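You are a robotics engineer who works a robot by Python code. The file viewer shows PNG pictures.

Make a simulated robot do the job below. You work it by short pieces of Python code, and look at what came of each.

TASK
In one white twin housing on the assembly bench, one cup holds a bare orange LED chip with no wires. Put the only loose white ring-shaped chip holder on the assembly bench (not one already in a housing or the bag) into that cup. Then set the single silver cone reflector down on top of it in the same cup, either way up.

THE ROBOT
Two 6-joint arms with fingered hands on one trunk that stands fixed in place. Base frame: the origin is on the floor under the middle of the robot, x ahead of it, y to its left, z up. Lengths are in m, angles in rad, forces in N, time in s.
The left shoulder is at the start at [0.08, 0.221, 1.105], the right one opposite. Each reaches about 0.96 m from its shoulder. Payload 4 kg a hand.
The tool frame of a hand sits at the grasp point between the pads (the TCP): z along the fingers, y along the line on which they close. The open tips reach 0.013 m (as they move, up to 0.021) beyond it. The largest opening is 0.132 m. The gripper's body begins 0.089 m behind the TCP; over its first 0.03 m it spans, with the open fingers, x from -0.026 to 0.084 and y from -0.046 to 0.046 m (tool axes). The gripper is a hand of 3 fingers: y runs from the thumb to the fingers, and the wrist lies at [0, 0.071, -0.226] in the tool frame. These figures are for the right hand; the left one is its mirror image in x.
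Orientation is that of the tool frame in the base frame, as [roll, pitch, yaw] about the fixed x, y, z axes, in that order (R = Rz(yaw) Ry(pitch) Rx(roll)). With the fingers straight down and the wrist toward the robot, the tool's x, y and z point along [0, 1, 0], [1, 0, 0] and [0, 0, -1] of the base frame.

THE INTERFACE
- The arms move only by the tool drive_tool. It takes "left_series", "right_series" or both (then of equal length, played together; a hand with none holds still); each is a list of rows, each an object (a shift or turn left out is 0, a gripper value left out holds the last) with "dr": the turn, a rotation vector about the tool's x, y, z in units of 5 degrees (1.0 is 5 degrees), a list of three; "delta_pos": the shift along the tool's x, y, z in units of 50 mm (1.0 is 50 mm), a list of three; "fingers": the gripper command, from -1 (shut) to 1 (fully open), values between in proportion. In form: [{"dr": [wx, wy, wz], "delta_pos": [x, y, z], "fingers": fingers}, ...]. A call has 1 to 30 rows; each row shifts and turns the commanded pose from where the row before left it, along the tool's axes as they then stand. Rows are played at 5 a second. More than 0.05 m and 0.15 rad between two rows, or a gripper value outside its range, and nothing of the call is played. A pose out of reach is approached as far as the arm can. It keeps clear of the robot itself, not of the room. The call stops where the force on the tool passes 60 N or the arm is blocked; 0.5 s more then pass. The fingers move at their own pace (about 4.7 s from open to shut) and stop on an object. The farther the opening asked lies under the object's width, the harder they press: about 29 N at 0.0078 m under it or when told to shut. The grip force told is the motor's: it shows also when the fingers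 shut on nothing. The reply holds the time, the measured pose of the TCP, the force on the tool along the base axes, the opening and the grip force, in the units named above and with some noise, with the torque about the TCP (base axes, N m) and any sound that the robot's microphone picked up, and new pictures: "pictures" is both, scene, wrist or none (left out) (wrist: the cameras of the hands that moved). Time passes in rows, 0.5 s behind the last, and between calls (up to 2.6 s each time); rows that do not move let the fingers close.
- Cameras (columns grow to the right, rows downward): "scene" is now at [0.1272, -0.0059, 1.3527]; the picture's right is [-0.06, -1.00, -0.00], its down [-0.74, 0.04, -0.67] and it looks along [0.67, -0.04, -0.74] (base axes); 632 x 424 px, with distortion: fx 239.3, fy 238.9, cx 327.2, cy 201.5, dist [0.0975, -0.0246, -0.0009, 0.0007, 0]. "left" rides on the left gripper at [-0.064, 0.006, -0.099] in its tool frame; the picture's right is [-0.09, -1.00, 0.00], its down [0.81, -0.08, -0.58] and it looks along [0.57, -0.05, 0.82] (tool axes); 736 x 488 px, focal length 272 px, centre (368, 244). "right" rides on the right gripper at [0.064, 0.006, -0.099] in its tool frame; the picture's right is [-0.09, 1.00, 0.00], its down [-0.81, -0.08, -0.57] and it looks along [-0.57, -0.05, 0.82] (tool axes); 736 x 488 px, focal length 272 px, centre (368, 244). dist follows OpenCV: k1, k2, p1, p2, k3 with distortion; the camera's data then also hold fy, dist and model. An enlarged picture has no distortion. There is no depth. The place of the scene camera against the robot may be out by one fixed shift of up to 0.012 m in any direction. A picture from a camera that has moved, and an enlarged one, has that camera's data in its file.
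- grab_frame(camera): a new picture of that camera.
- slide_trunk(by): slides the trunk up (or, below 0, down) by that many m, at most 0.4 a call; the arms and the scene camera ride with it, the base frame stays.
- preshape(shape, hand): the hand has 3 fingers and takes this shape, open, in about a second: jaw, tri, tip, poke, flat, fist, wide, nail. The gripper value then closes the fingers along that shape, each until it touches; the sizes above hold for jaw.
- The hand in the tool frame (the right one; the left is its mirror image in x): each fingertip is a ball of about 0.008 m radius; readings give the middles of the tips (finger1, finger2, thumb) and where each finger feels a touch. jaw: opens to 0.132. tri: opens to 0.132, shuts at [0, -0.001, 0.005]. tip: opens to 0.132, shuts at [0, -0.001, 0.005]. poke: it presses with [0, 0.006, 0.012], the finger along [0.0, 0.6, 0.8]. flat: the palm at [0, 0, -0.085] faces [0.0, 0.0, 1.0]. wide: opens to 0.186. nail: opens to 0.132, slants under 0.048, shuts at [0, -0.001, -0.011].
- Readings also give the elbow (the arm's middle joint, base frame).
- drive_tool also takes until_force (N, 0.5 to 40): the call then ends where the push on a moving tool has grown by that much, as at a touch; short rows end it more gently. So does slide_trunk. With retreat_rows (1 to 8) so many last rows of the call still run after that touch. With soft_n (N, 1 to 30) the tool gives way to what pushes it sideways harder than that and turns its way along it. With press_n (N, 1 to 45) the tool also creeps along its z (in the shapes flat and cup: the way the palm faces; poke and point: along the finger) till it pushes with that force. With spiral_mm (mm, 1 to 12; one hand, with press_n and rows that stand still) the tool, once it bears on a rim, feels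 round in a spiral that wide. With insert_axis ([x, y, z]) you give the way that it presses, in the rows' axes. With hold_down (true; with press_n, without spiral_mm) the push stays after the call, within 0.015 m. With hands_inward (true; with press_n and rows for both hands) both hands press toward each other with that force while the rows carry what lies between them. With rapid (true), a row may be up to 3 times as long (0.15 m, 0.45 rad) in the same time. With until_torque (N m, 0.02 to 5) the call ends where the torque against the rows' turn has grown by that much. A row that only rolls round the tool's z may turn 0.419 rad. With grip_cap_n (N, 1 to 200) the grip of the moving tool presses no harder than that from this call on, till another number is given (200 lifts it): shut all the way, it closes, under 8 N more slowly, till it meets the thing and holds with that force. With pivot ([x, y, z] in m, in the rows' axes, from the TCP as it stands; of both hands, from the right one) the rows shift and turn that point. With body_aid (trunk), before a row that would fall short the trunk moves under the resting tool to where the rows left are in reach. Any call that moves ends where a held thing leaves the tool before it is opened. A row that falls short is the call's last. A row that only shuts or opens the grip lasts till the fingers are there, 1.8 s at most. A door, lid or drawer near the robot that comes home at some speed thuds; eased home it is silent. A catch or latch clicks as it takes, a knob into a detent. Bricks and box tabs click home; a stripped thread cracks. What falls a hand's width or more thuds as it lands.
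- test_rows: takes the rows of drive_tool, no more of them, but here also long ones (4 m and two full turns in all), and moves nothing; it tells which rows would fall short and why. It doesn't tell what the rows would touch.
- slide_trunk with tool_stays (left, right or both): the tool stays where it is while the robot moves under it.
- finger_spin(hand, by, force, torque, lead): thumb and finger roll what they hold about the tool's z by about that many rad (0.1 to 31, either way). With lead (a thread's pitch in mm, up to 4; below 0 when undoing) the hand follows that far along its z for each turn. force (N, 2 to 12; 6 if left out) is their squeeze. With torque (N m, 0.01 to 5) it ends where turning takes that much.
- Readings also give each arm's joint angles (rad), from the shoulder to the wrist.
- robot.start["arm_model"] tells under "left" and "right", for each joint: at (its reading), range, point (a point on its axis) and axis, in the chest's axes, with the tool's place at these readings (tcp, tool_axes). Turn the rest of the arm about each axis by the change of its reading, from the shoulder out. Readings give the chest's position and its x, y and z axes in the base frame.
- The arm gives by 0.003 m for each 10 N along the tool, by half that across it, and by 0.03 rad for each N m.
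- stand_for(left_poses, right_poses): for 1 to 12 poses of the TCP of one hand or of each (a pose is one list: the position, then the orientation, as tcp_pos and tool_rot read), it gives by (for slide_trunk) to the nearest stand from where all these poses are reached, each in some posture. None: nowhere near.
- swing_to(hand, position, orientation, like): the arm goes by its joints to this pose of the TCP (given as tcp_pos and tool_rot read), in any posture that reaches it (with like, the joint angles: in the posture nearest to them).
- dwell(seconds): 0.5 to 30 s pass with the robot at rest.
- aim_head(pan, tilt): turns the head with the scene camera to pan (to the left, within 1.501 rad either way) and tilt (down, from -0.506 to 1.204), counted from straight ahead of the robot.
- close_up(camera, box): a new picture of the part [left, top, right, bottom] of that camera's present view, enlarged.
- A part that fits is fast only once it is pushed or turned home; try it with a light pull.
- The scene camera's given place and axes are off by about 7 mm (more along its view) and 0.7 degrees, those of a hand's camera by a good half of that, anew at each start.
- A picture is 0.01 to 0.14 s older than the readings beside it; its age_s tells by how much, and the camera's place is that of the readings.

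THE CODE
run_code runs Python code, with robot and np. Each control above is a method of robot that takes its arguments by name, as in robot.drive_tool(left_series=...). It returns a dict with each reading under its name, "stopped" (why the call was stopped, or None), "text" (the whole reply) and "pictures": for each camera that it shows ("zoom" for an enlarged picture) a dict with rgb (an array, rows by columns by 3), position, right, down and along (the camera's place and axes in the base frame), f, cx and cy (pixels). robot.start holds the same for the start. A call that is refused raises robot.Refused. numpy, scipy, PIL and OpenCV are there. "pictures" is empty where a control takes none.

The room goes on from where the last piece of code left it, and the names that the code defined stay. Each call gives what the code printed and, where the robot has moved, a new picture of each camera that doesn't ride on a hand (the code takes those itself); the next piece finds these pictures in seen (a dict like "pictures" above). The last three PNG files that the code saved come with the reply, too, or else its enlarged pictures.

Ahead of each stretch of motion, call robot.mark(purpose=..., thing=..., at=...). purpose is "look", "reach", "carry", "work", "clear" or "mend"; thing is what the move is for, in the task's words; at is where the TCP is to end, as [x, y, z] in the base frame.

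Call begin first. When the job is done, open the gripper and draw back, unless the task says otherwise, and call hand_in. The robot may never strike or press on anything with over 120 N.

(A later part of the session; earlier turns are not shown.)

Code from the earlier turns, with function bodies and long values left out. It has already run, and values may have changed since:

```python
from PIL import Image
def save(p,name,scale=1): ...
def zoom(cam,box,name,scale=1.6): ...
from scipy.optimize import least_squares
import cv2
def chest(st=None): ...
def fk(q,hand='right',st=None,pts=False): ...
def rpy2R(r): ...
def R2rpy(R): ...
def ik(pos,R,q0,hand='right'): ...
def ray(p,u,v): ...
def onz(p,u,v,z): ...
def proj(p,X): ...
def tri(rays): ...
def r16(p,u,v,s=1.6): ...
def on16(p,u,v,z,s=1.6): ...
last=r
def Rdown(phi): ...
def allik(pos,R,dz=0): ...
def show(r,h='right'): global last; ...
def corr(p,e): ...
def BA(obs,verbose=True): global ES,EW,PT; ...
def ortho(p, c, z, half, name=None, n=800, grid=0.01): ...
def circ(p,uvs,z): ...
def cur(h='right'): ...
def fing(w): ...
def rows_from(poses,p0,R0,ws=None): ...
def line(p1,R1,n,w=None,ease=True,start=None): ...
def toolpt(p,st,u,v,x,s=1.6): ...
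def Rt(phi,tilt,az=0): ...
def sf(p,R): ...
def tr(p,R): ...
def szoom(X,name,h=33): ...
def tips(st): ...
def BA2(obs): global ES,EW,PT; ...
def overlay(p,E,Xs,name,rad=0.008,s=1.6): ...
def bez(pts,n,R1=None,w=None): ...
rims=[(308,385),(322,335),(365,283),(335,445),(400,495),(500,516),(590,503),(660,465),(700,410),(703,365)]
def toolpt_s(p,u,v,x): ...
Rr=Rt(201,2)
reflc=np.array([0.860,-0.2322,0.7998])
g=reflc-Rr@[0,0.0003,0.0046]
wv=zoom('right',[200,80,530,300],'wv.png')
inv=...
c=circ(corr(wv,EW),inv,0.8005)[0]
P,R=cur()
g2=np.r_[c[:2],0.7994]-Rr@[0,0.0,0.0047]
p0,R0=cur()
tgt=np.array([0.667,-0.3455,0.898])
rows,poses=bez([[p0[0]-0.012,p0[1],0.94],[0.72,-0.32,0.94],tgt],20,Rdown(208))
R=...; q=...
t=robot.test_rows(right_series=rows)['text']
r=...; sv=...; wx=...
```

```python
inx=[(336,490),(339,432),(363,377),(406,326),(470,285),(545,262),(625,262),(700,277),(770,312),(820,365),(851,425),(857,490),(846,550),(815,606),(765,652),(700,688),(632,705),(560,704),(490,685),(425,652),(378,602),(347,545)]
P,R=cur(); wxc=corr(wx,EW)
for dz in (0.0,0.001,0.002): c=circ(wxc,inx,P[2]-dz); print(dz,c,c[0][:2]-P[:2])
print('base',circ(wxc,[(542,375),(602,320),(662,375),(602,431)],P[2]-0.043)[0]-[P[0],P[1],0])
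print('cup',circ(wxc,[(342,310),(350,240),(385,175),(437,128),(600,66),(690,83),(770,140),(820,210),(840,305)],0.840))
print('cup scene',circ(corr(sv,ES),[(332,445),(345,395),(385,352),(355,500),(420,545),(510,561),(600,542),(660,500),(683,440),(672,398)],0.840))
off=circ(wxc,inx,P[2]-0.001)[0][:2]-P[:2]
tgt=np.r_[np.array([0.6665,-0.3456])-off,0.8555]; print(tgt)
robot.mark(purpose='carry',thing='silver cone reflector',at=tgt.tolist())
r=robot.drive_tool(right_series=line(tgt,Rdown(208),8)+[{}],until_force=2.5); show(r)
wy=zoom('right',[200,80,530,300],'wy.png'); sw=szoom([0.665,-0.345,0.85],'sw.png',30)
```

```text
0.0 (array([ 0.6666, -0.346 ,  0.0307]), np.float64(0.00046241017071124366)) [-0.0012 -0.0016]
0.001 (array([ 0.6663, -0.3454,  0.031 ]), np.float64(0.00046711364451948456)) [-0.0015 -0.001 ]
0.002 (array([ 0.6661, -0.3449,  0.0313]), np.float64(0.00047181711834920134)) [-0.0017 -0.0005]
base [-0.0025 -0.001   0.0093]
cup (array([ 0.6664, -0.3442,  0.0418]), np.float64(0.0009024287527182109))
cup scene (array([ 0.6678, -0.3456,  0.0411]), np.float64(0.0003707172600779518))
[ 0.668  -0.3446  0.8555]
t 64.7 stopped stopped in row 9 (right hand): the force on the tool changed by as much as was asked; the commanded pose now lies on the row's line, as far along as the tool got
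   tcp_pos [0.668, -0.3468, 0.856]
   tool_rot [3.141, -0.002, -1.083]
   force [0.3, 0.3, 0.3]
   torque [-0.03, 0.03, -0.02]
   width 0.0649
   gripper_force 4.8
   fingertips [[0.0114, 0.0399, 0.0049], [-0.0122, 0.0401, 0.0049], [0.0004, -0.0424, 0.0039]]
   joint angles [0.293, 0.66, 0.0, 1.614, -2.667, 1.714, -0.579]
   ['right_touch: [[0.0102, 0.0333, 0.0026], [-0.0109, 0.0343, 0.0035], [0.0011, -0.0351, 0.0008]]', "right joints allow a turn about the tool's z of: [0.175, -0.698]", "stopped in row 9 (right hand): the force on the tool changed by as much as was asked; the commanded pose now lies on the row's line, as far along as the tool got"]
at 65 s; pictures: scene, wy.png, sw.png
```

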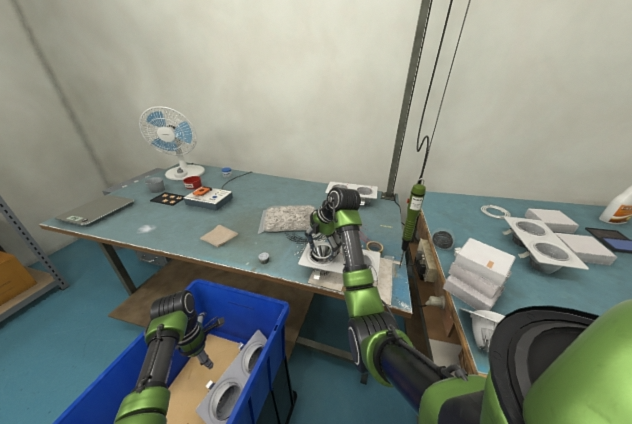

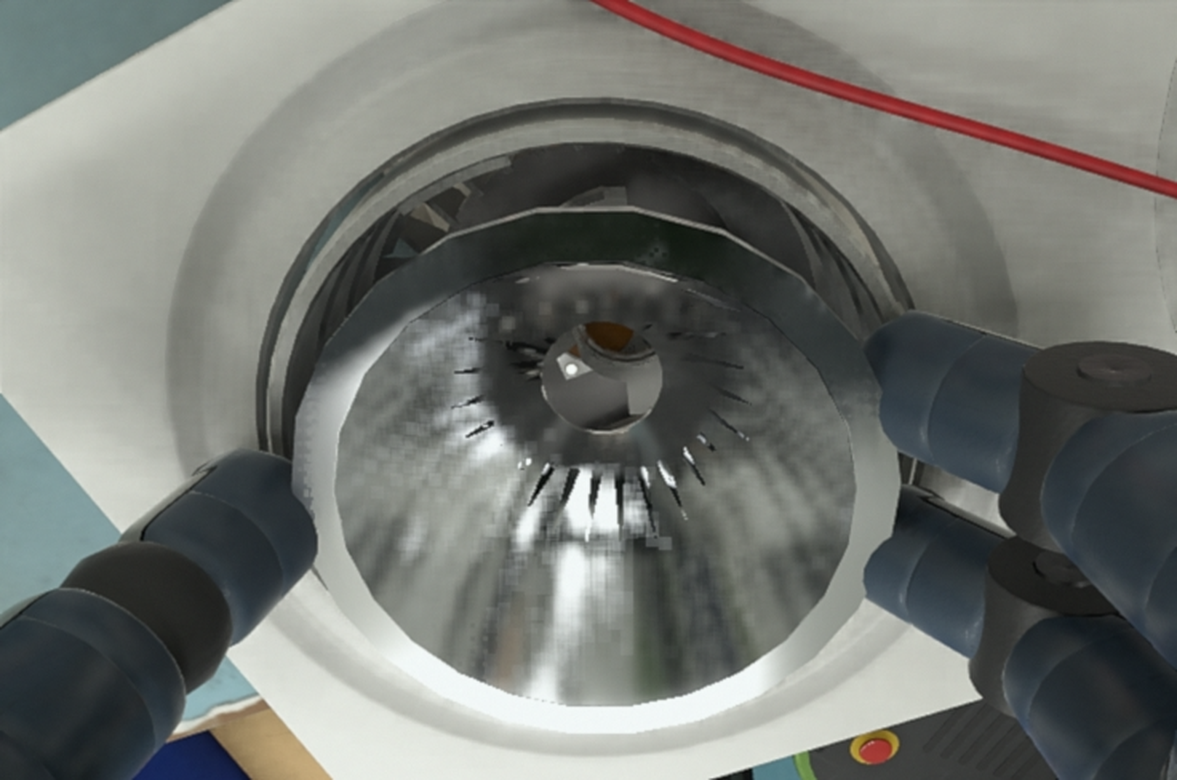

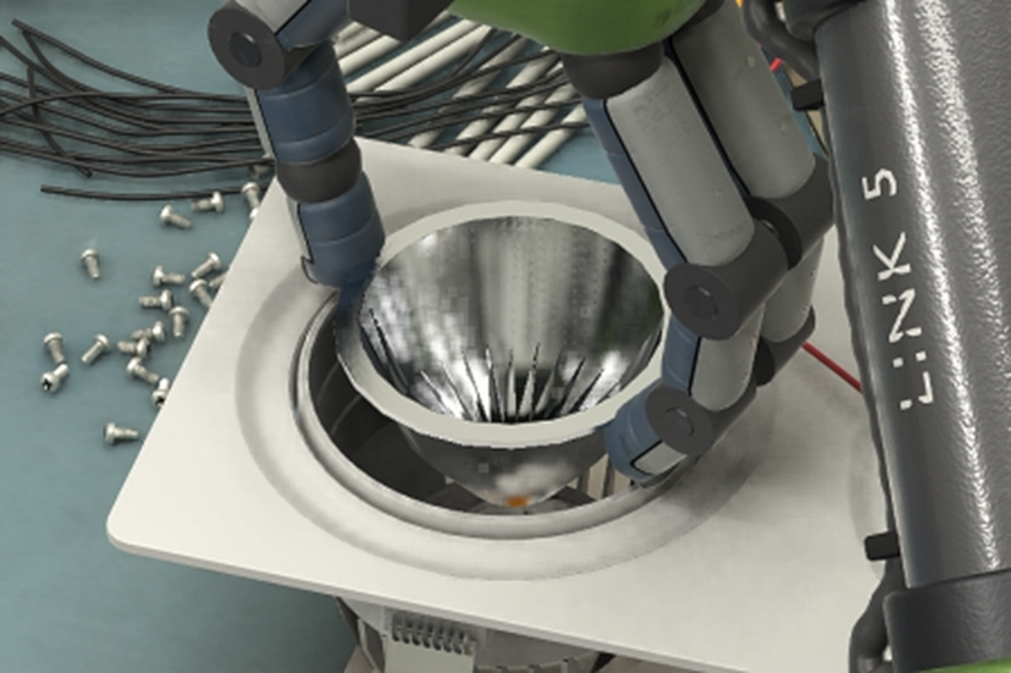

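```python
P,R=cur(); wyc=corr(wy,EW); swc=corr(sw,ES)
print('refl',circ(wyc,inx,P[2]-0.002)); print('base',circ(wyc,[(542,375),(602,321),(662,375),(602,433)],P[2]-0.044))
for z in (0.840,0.842): print('cup',circ(wyc,[(281,440),(286,375),(310,305),(345,255),(392,209),(520,152),(600,142),(690,156),(780,200),(850,268),(882,322)],z))
for z in (0.854,0.855): print('refl scene',circ(swc,[(358,320),(375,275),(425,232),(510,215),(600,228),(650,265),(663,310),(640,365),(590,403),(510,423),(430,410),(378,372)],z))
for z in (0.840,0.842): print('cup scene',circ(swc,rims,z))
```

```text
refl (array([ 0.6672, -0.3447,  0.0318]), np.float64(0.00048622242735624904))
base (array([ 0.6662, -0.3449,  0.0095]), np.float64(2.5917985120419568e-05))
cup (array([ 0.667 , -0.343 ,  0.0417]), np.float64(0.000154844702785005))
cup (array([ 0.6675, -0.344 ,  0.0409]), np.float64(0.00015217519198672258))
refl scene (array([ 0.6694, -0.3471,  0.0313]), np.float64(0.0013841564601460576))
refl scene (array([ 0.6684, -0.3466,  0.0313]), np.float64(0.0013817721079370238))
cup scene (array([ 0.6675, -0.3454,  0.0408]), np.float64(0.0006062350106112169))
cup scene (array([ 0.6657, -0.3444,  0.0406]), np.float64(0.0006041955897554407))
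at 65 s; pictures: none, as the robot has not moved
```

```python
P,R=cur()
robot.mark(purpose='clear',thing='silver cone reflector',at=(P+[-0.001,0.0003,0.0005]).tolist())
rows=line(P+[-0.001,0.0003,0.0005],None,1)+[{},{'fingers':fing(0.080)},{},{}]
r=robot.drive_tool(right_series=rows); show(r)
wz=zoom('right',[200,80,530,300],'wz.png'); sx=szoom([0.665,-0.345,0.85],'sx.png',30)
```

```text
t 66.5 stopped None
   tcp_pos [0.6666, -0.3451, 0.8564]
   tool_rot [-3.14, -0.002, -1.082]
   force [-0.6, -0.2, 0.8]
   torque [0.01, -0.03, 0.02]
   width 0.0781
   gripper_force 0.0
   fingertips [[0.0123, 0.0468, 0.0055], [-0.0122, 0.0477, 0.0042], [0.0, -0.0488, 0.0038]]
   joint angles [0.293, 0.656, 0.0, 1.62, -2.667, 1.716, -0.578]
   ['right_mean force: [0.12, 0.07, 0.25]', "right joints allow a turn about the tool's z of: [0.175, -0.698]"]
at 67 s; pictures: scene, wz.png, sx.png
```

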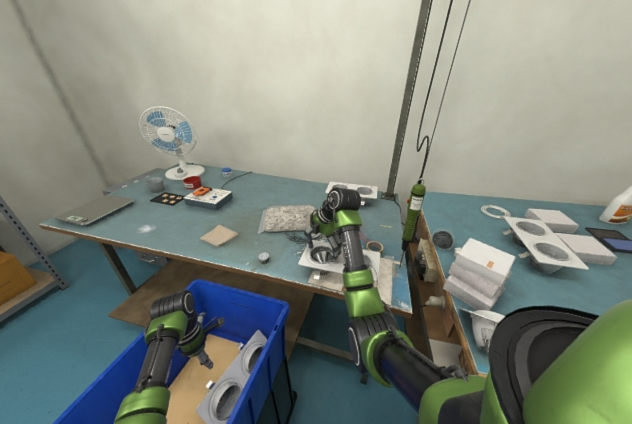

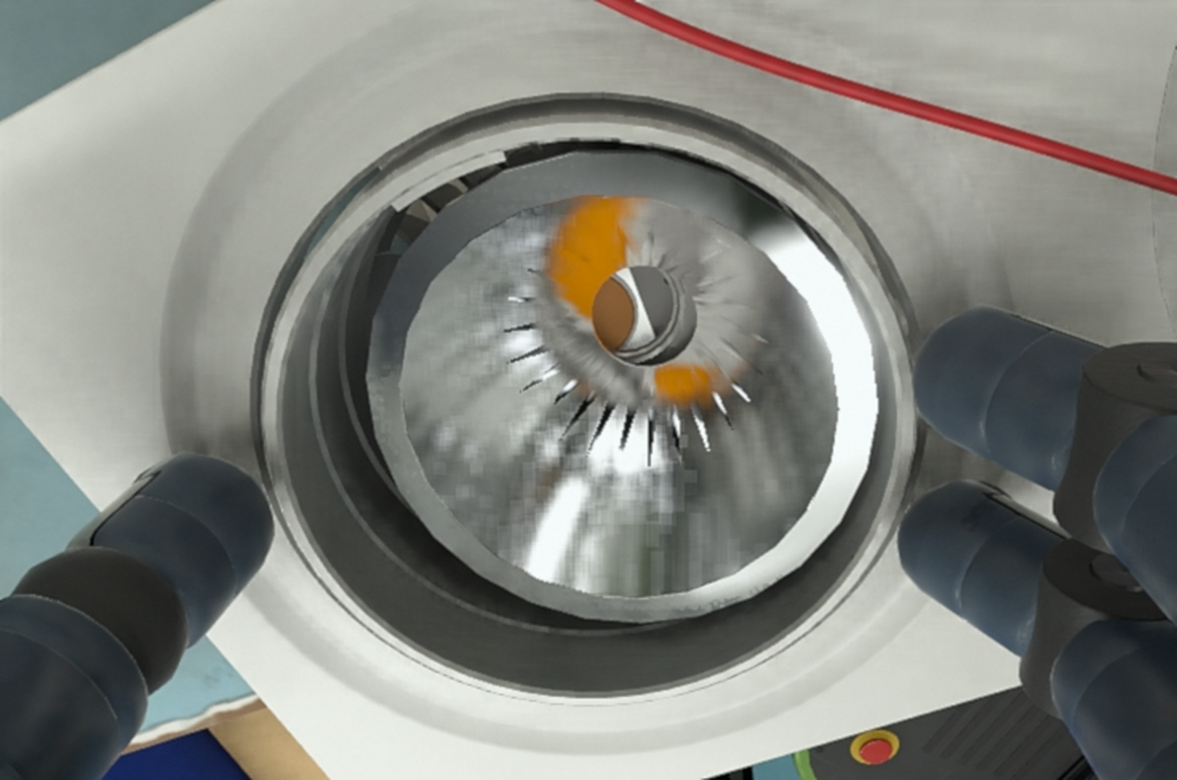

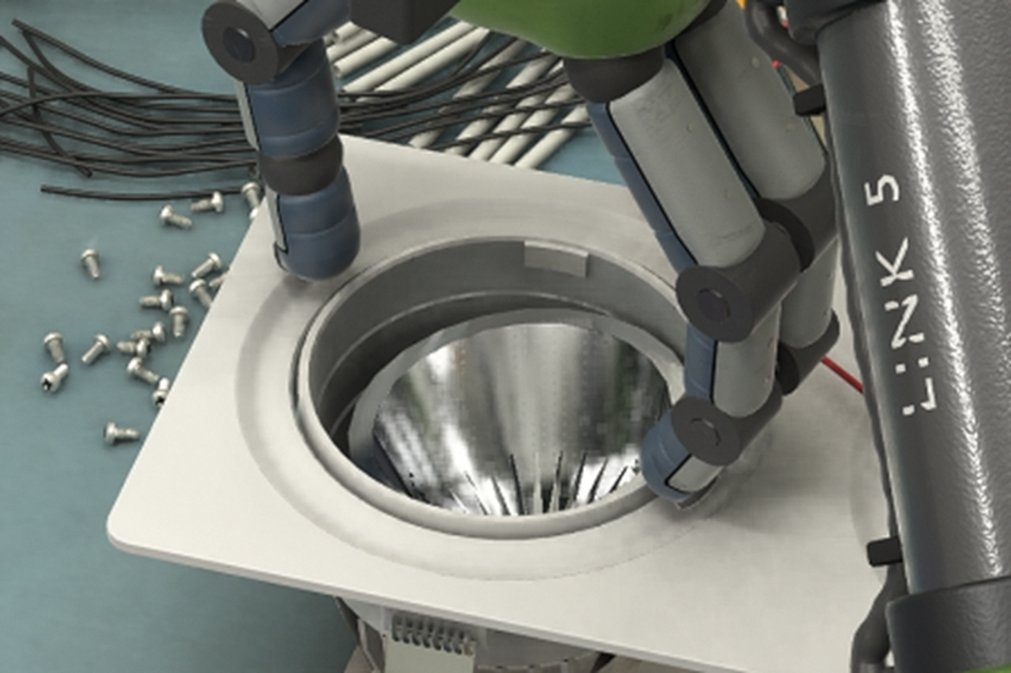

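```python
P,R=cur(); tgt=np.array([0.675,-0.30,0.965])
rows,poses=bez([[P[0],P[1],0.93],tgt],10,Rdown(206),w=0.12)
print(robot.test_rows(right_series=rows)['text'])
robot.mark(purpose='clear',thing='silver cone reflector',at=tgt.tolist())
r=robot.drive_tool(right_series=rows); show(r)
W6=robot.grab_frame(camera='right')['pictures']['right']; uv=proj(corr(W6,EW),np.array([0.667,-0.345,0.83]))[0]
fa=zoom('right',[int(uv[0]-105),int(uv[1]-70),int(uv[0]+105),int(uv[1]+70)],'fa.png')
fb=szoom([0.665,-0.345,0.84],'fb.png',24)
fc=zoom('scene',[130,170,450,420],'fc.png',2)
inz=[(400,385),(406,335),(430,285),(467,240),(523,210),(588,195),(655,199),(720,222),(772,260),(812,305),(833,360),(837,420),(827,470),(802,520),(765,560),(715,585),(658,597),(600,596),(540,578),(487,547),(443,500),(414,447)]
inxs=[(373,425),(392,385),(440,347),(505,325),(570,324),(630,345),(665,380),(385,470),(403,493)]
bz=[(592,315),(645,265),(696,315),(645,365)]
def fitres(x):
    c=x[:3]; n=np.array([x[3],x[4],1.]); n/=np.linalg.norm(n); out=[]
    for p,uvs,cc,rad in ((corr(wz,EW),inz,c,0.0313),(corr(sx,ES),inxs,c,0.0313),(corr(wz,EW),bz,c-0.042*n,0.0094)):
        for u,v in uvs:
            o,d=r16(p,u,v); X=o+d*((cc-o)@n)/(d@n); out.append(np.linalg.norm(X-cc)-rad)
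    return out
s=least_squares(fitres,[0.665,-0.347,0.828,0,0]); n=np.r_[s.x[3:],1]; n/=np.linalg.norm(n)
print('flange',s.x[:3],'tilt',np.degrees(np.arccos(n[2])),'base',s.x[:3]-0.042*n,np.abs(s.fun).max())
```

```text
every row is in reach
right fingertips at the last pose, as now bent (base frame): [[0.638, -0.332, 0.96], [0.627, -0.311, 0.96], [0.719, -0.279, 0.961]]
t 69.0 stopped None
   tcp_pos [0.674, -0.2991, 0.9659]
   tool_rot [3.141, 0.0, -1.117]
   force [0.4, 0.4, 1.0]
   torque [0.03, 0.03, 0.02]
   width 0.1191
   gripper_force 0.1
   fingertips [[0.0115, 0.0677, 0.0047], [-0.0114, 0.068, 0.0052], [0.0004, -0.0692, 0.0037]]
   joint angles [0.204, 0.836, 0.0, 1.667, -2.716, 1.883, -0.396]
   ["right joints allow a turn about the tool's z of: [0.175, -0.524]"]
flange [ 0.6643 -0.3469  0.8297] tilt 8.63063309230404 base [ 0.6585 -0.3495  0.7881] 0.0009228485364583469
at 69 s; pictures: scene, fa.png, fb.png, fc.png
```

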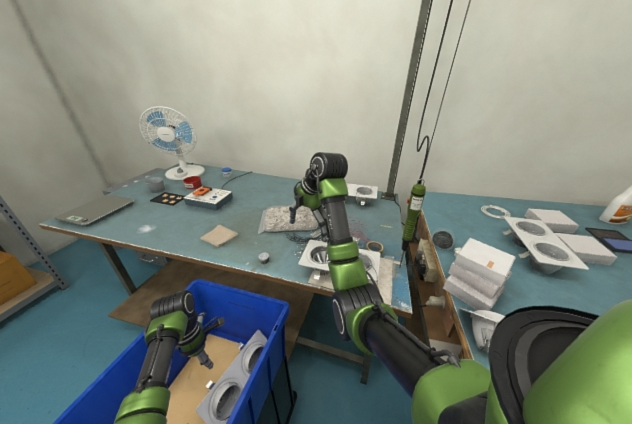

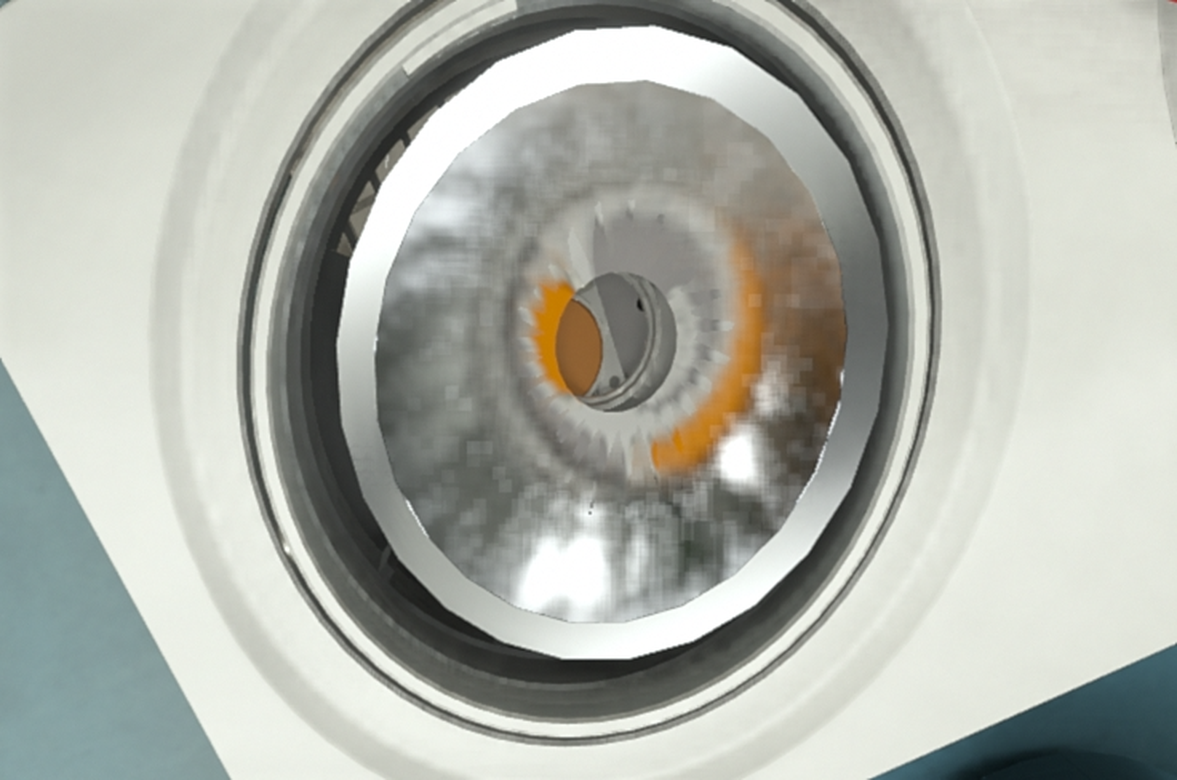

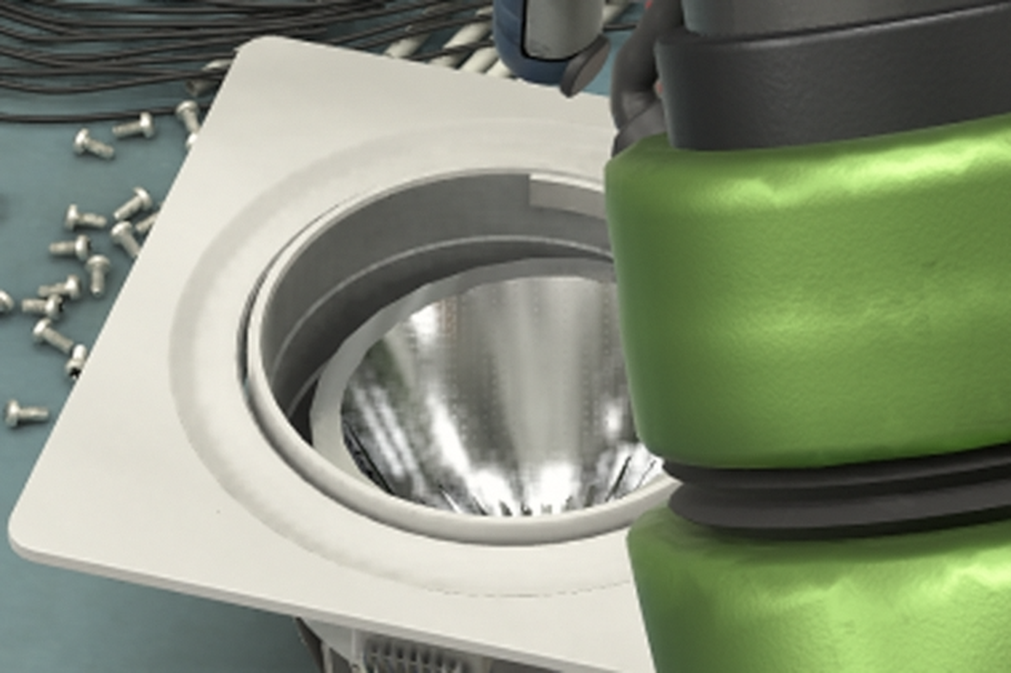

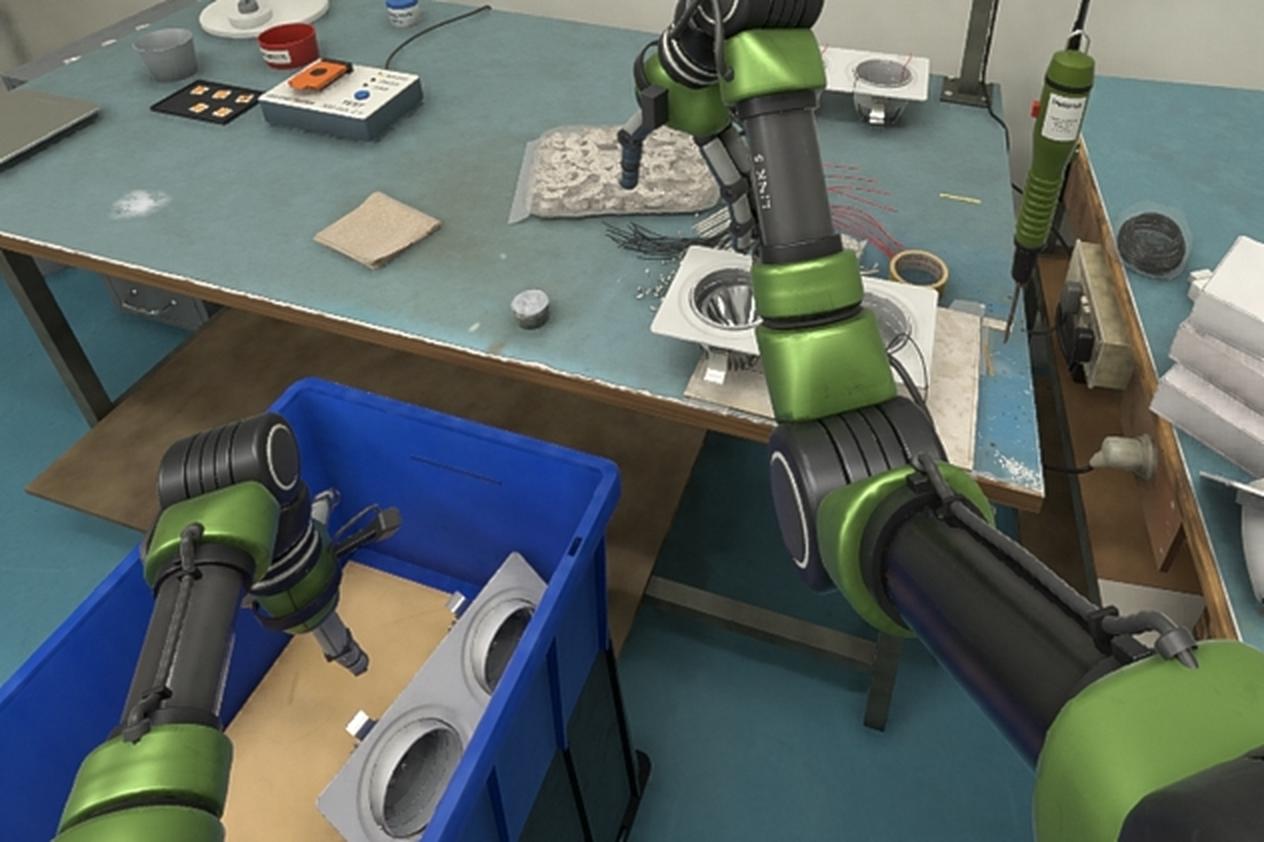

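```python
c=s.x[:3]; a=np.cross(n,[0,1,0]); a/=np.linalg.norm(a); b=np.cross(n,a); t=np.linspace(0,2*np.pi,60)
fd=szoom([0.665,-0.345,0.84],'fd.png',24)
for p,E,name in ((fa,EW,'c1.png'),(fd,ES,'c2.png')):
    im=np.array(Image.fromarray(p['rgb'].astype(np.uint8)).resize((int(p['rgb'].shape[1]*1.6),int(p['rgb'].shape[0]*1.6))))
    for cc,rad in ((c,0.0313),(c-0.042*n,0.0094)):
        uv=(proj(corr(p,E),cc+rad*(np.outer(np.cos(t),a)+np.outer(np.sin(t),b)))+.5)*1.6-.5
        cv2.polylines(im,[uv.round().astype(np.int32)],True,(255,0,0),1)
    Image.fromarray(im).save(name)
print(last['left_force'],last.get('left_touch'),last.get('right_touch'))
```

```text
[-0.4, 0.1, -0.1] None None
at 69 s; pictures: fd.png, c1.png, c2.png
```

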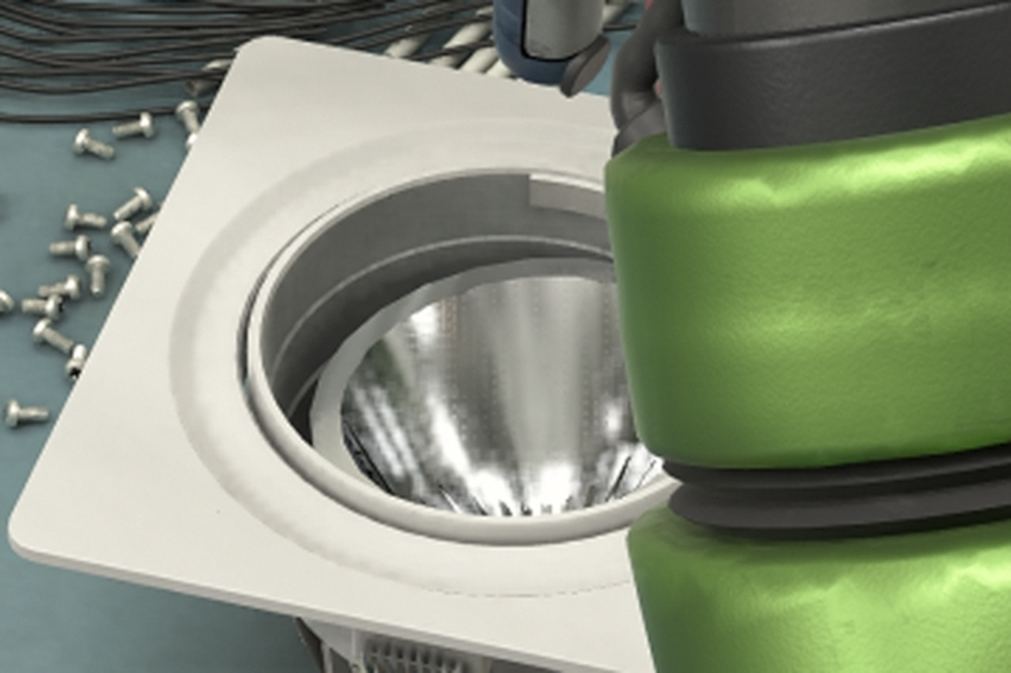

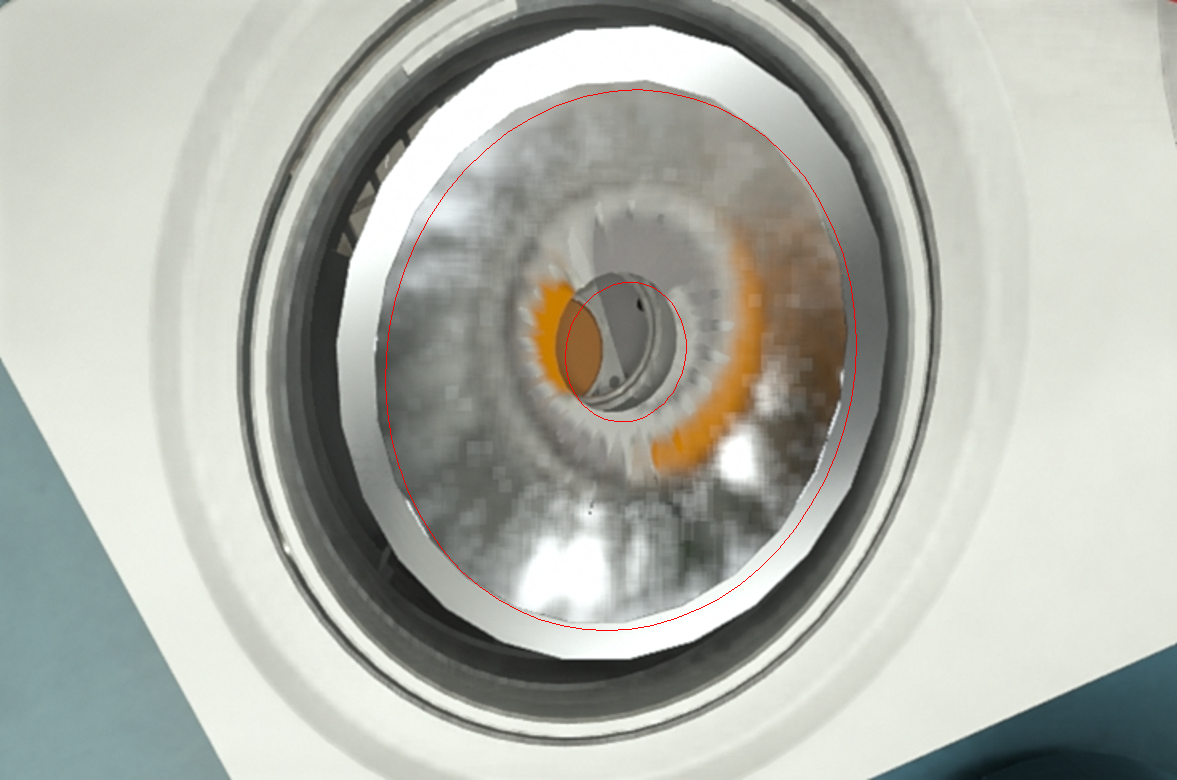

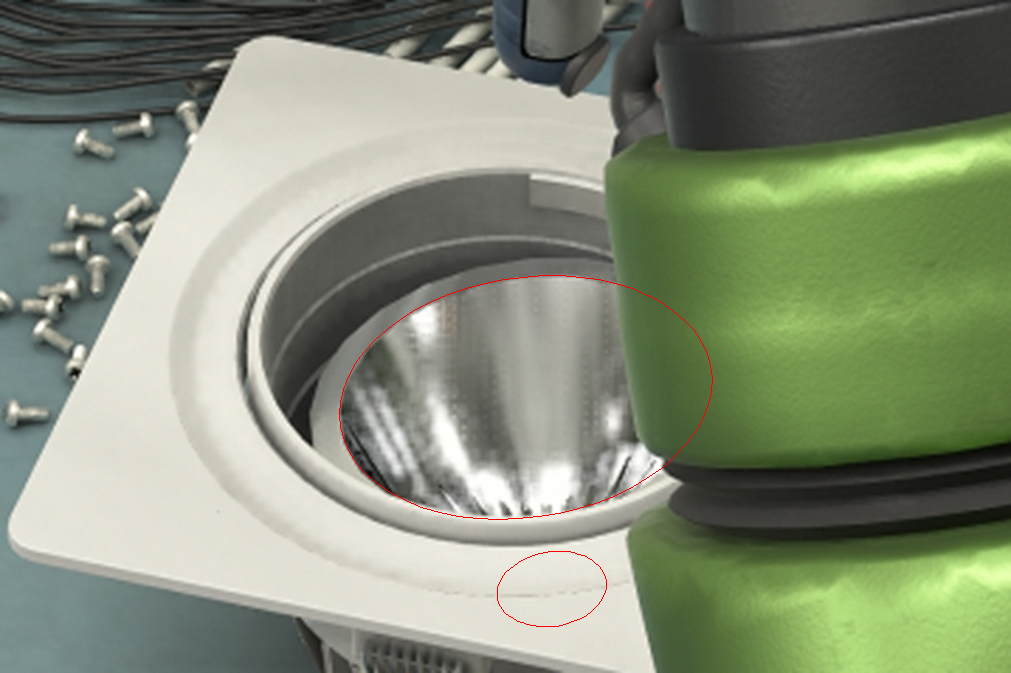

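Request:
hand_in()

```text
Handed in.
```

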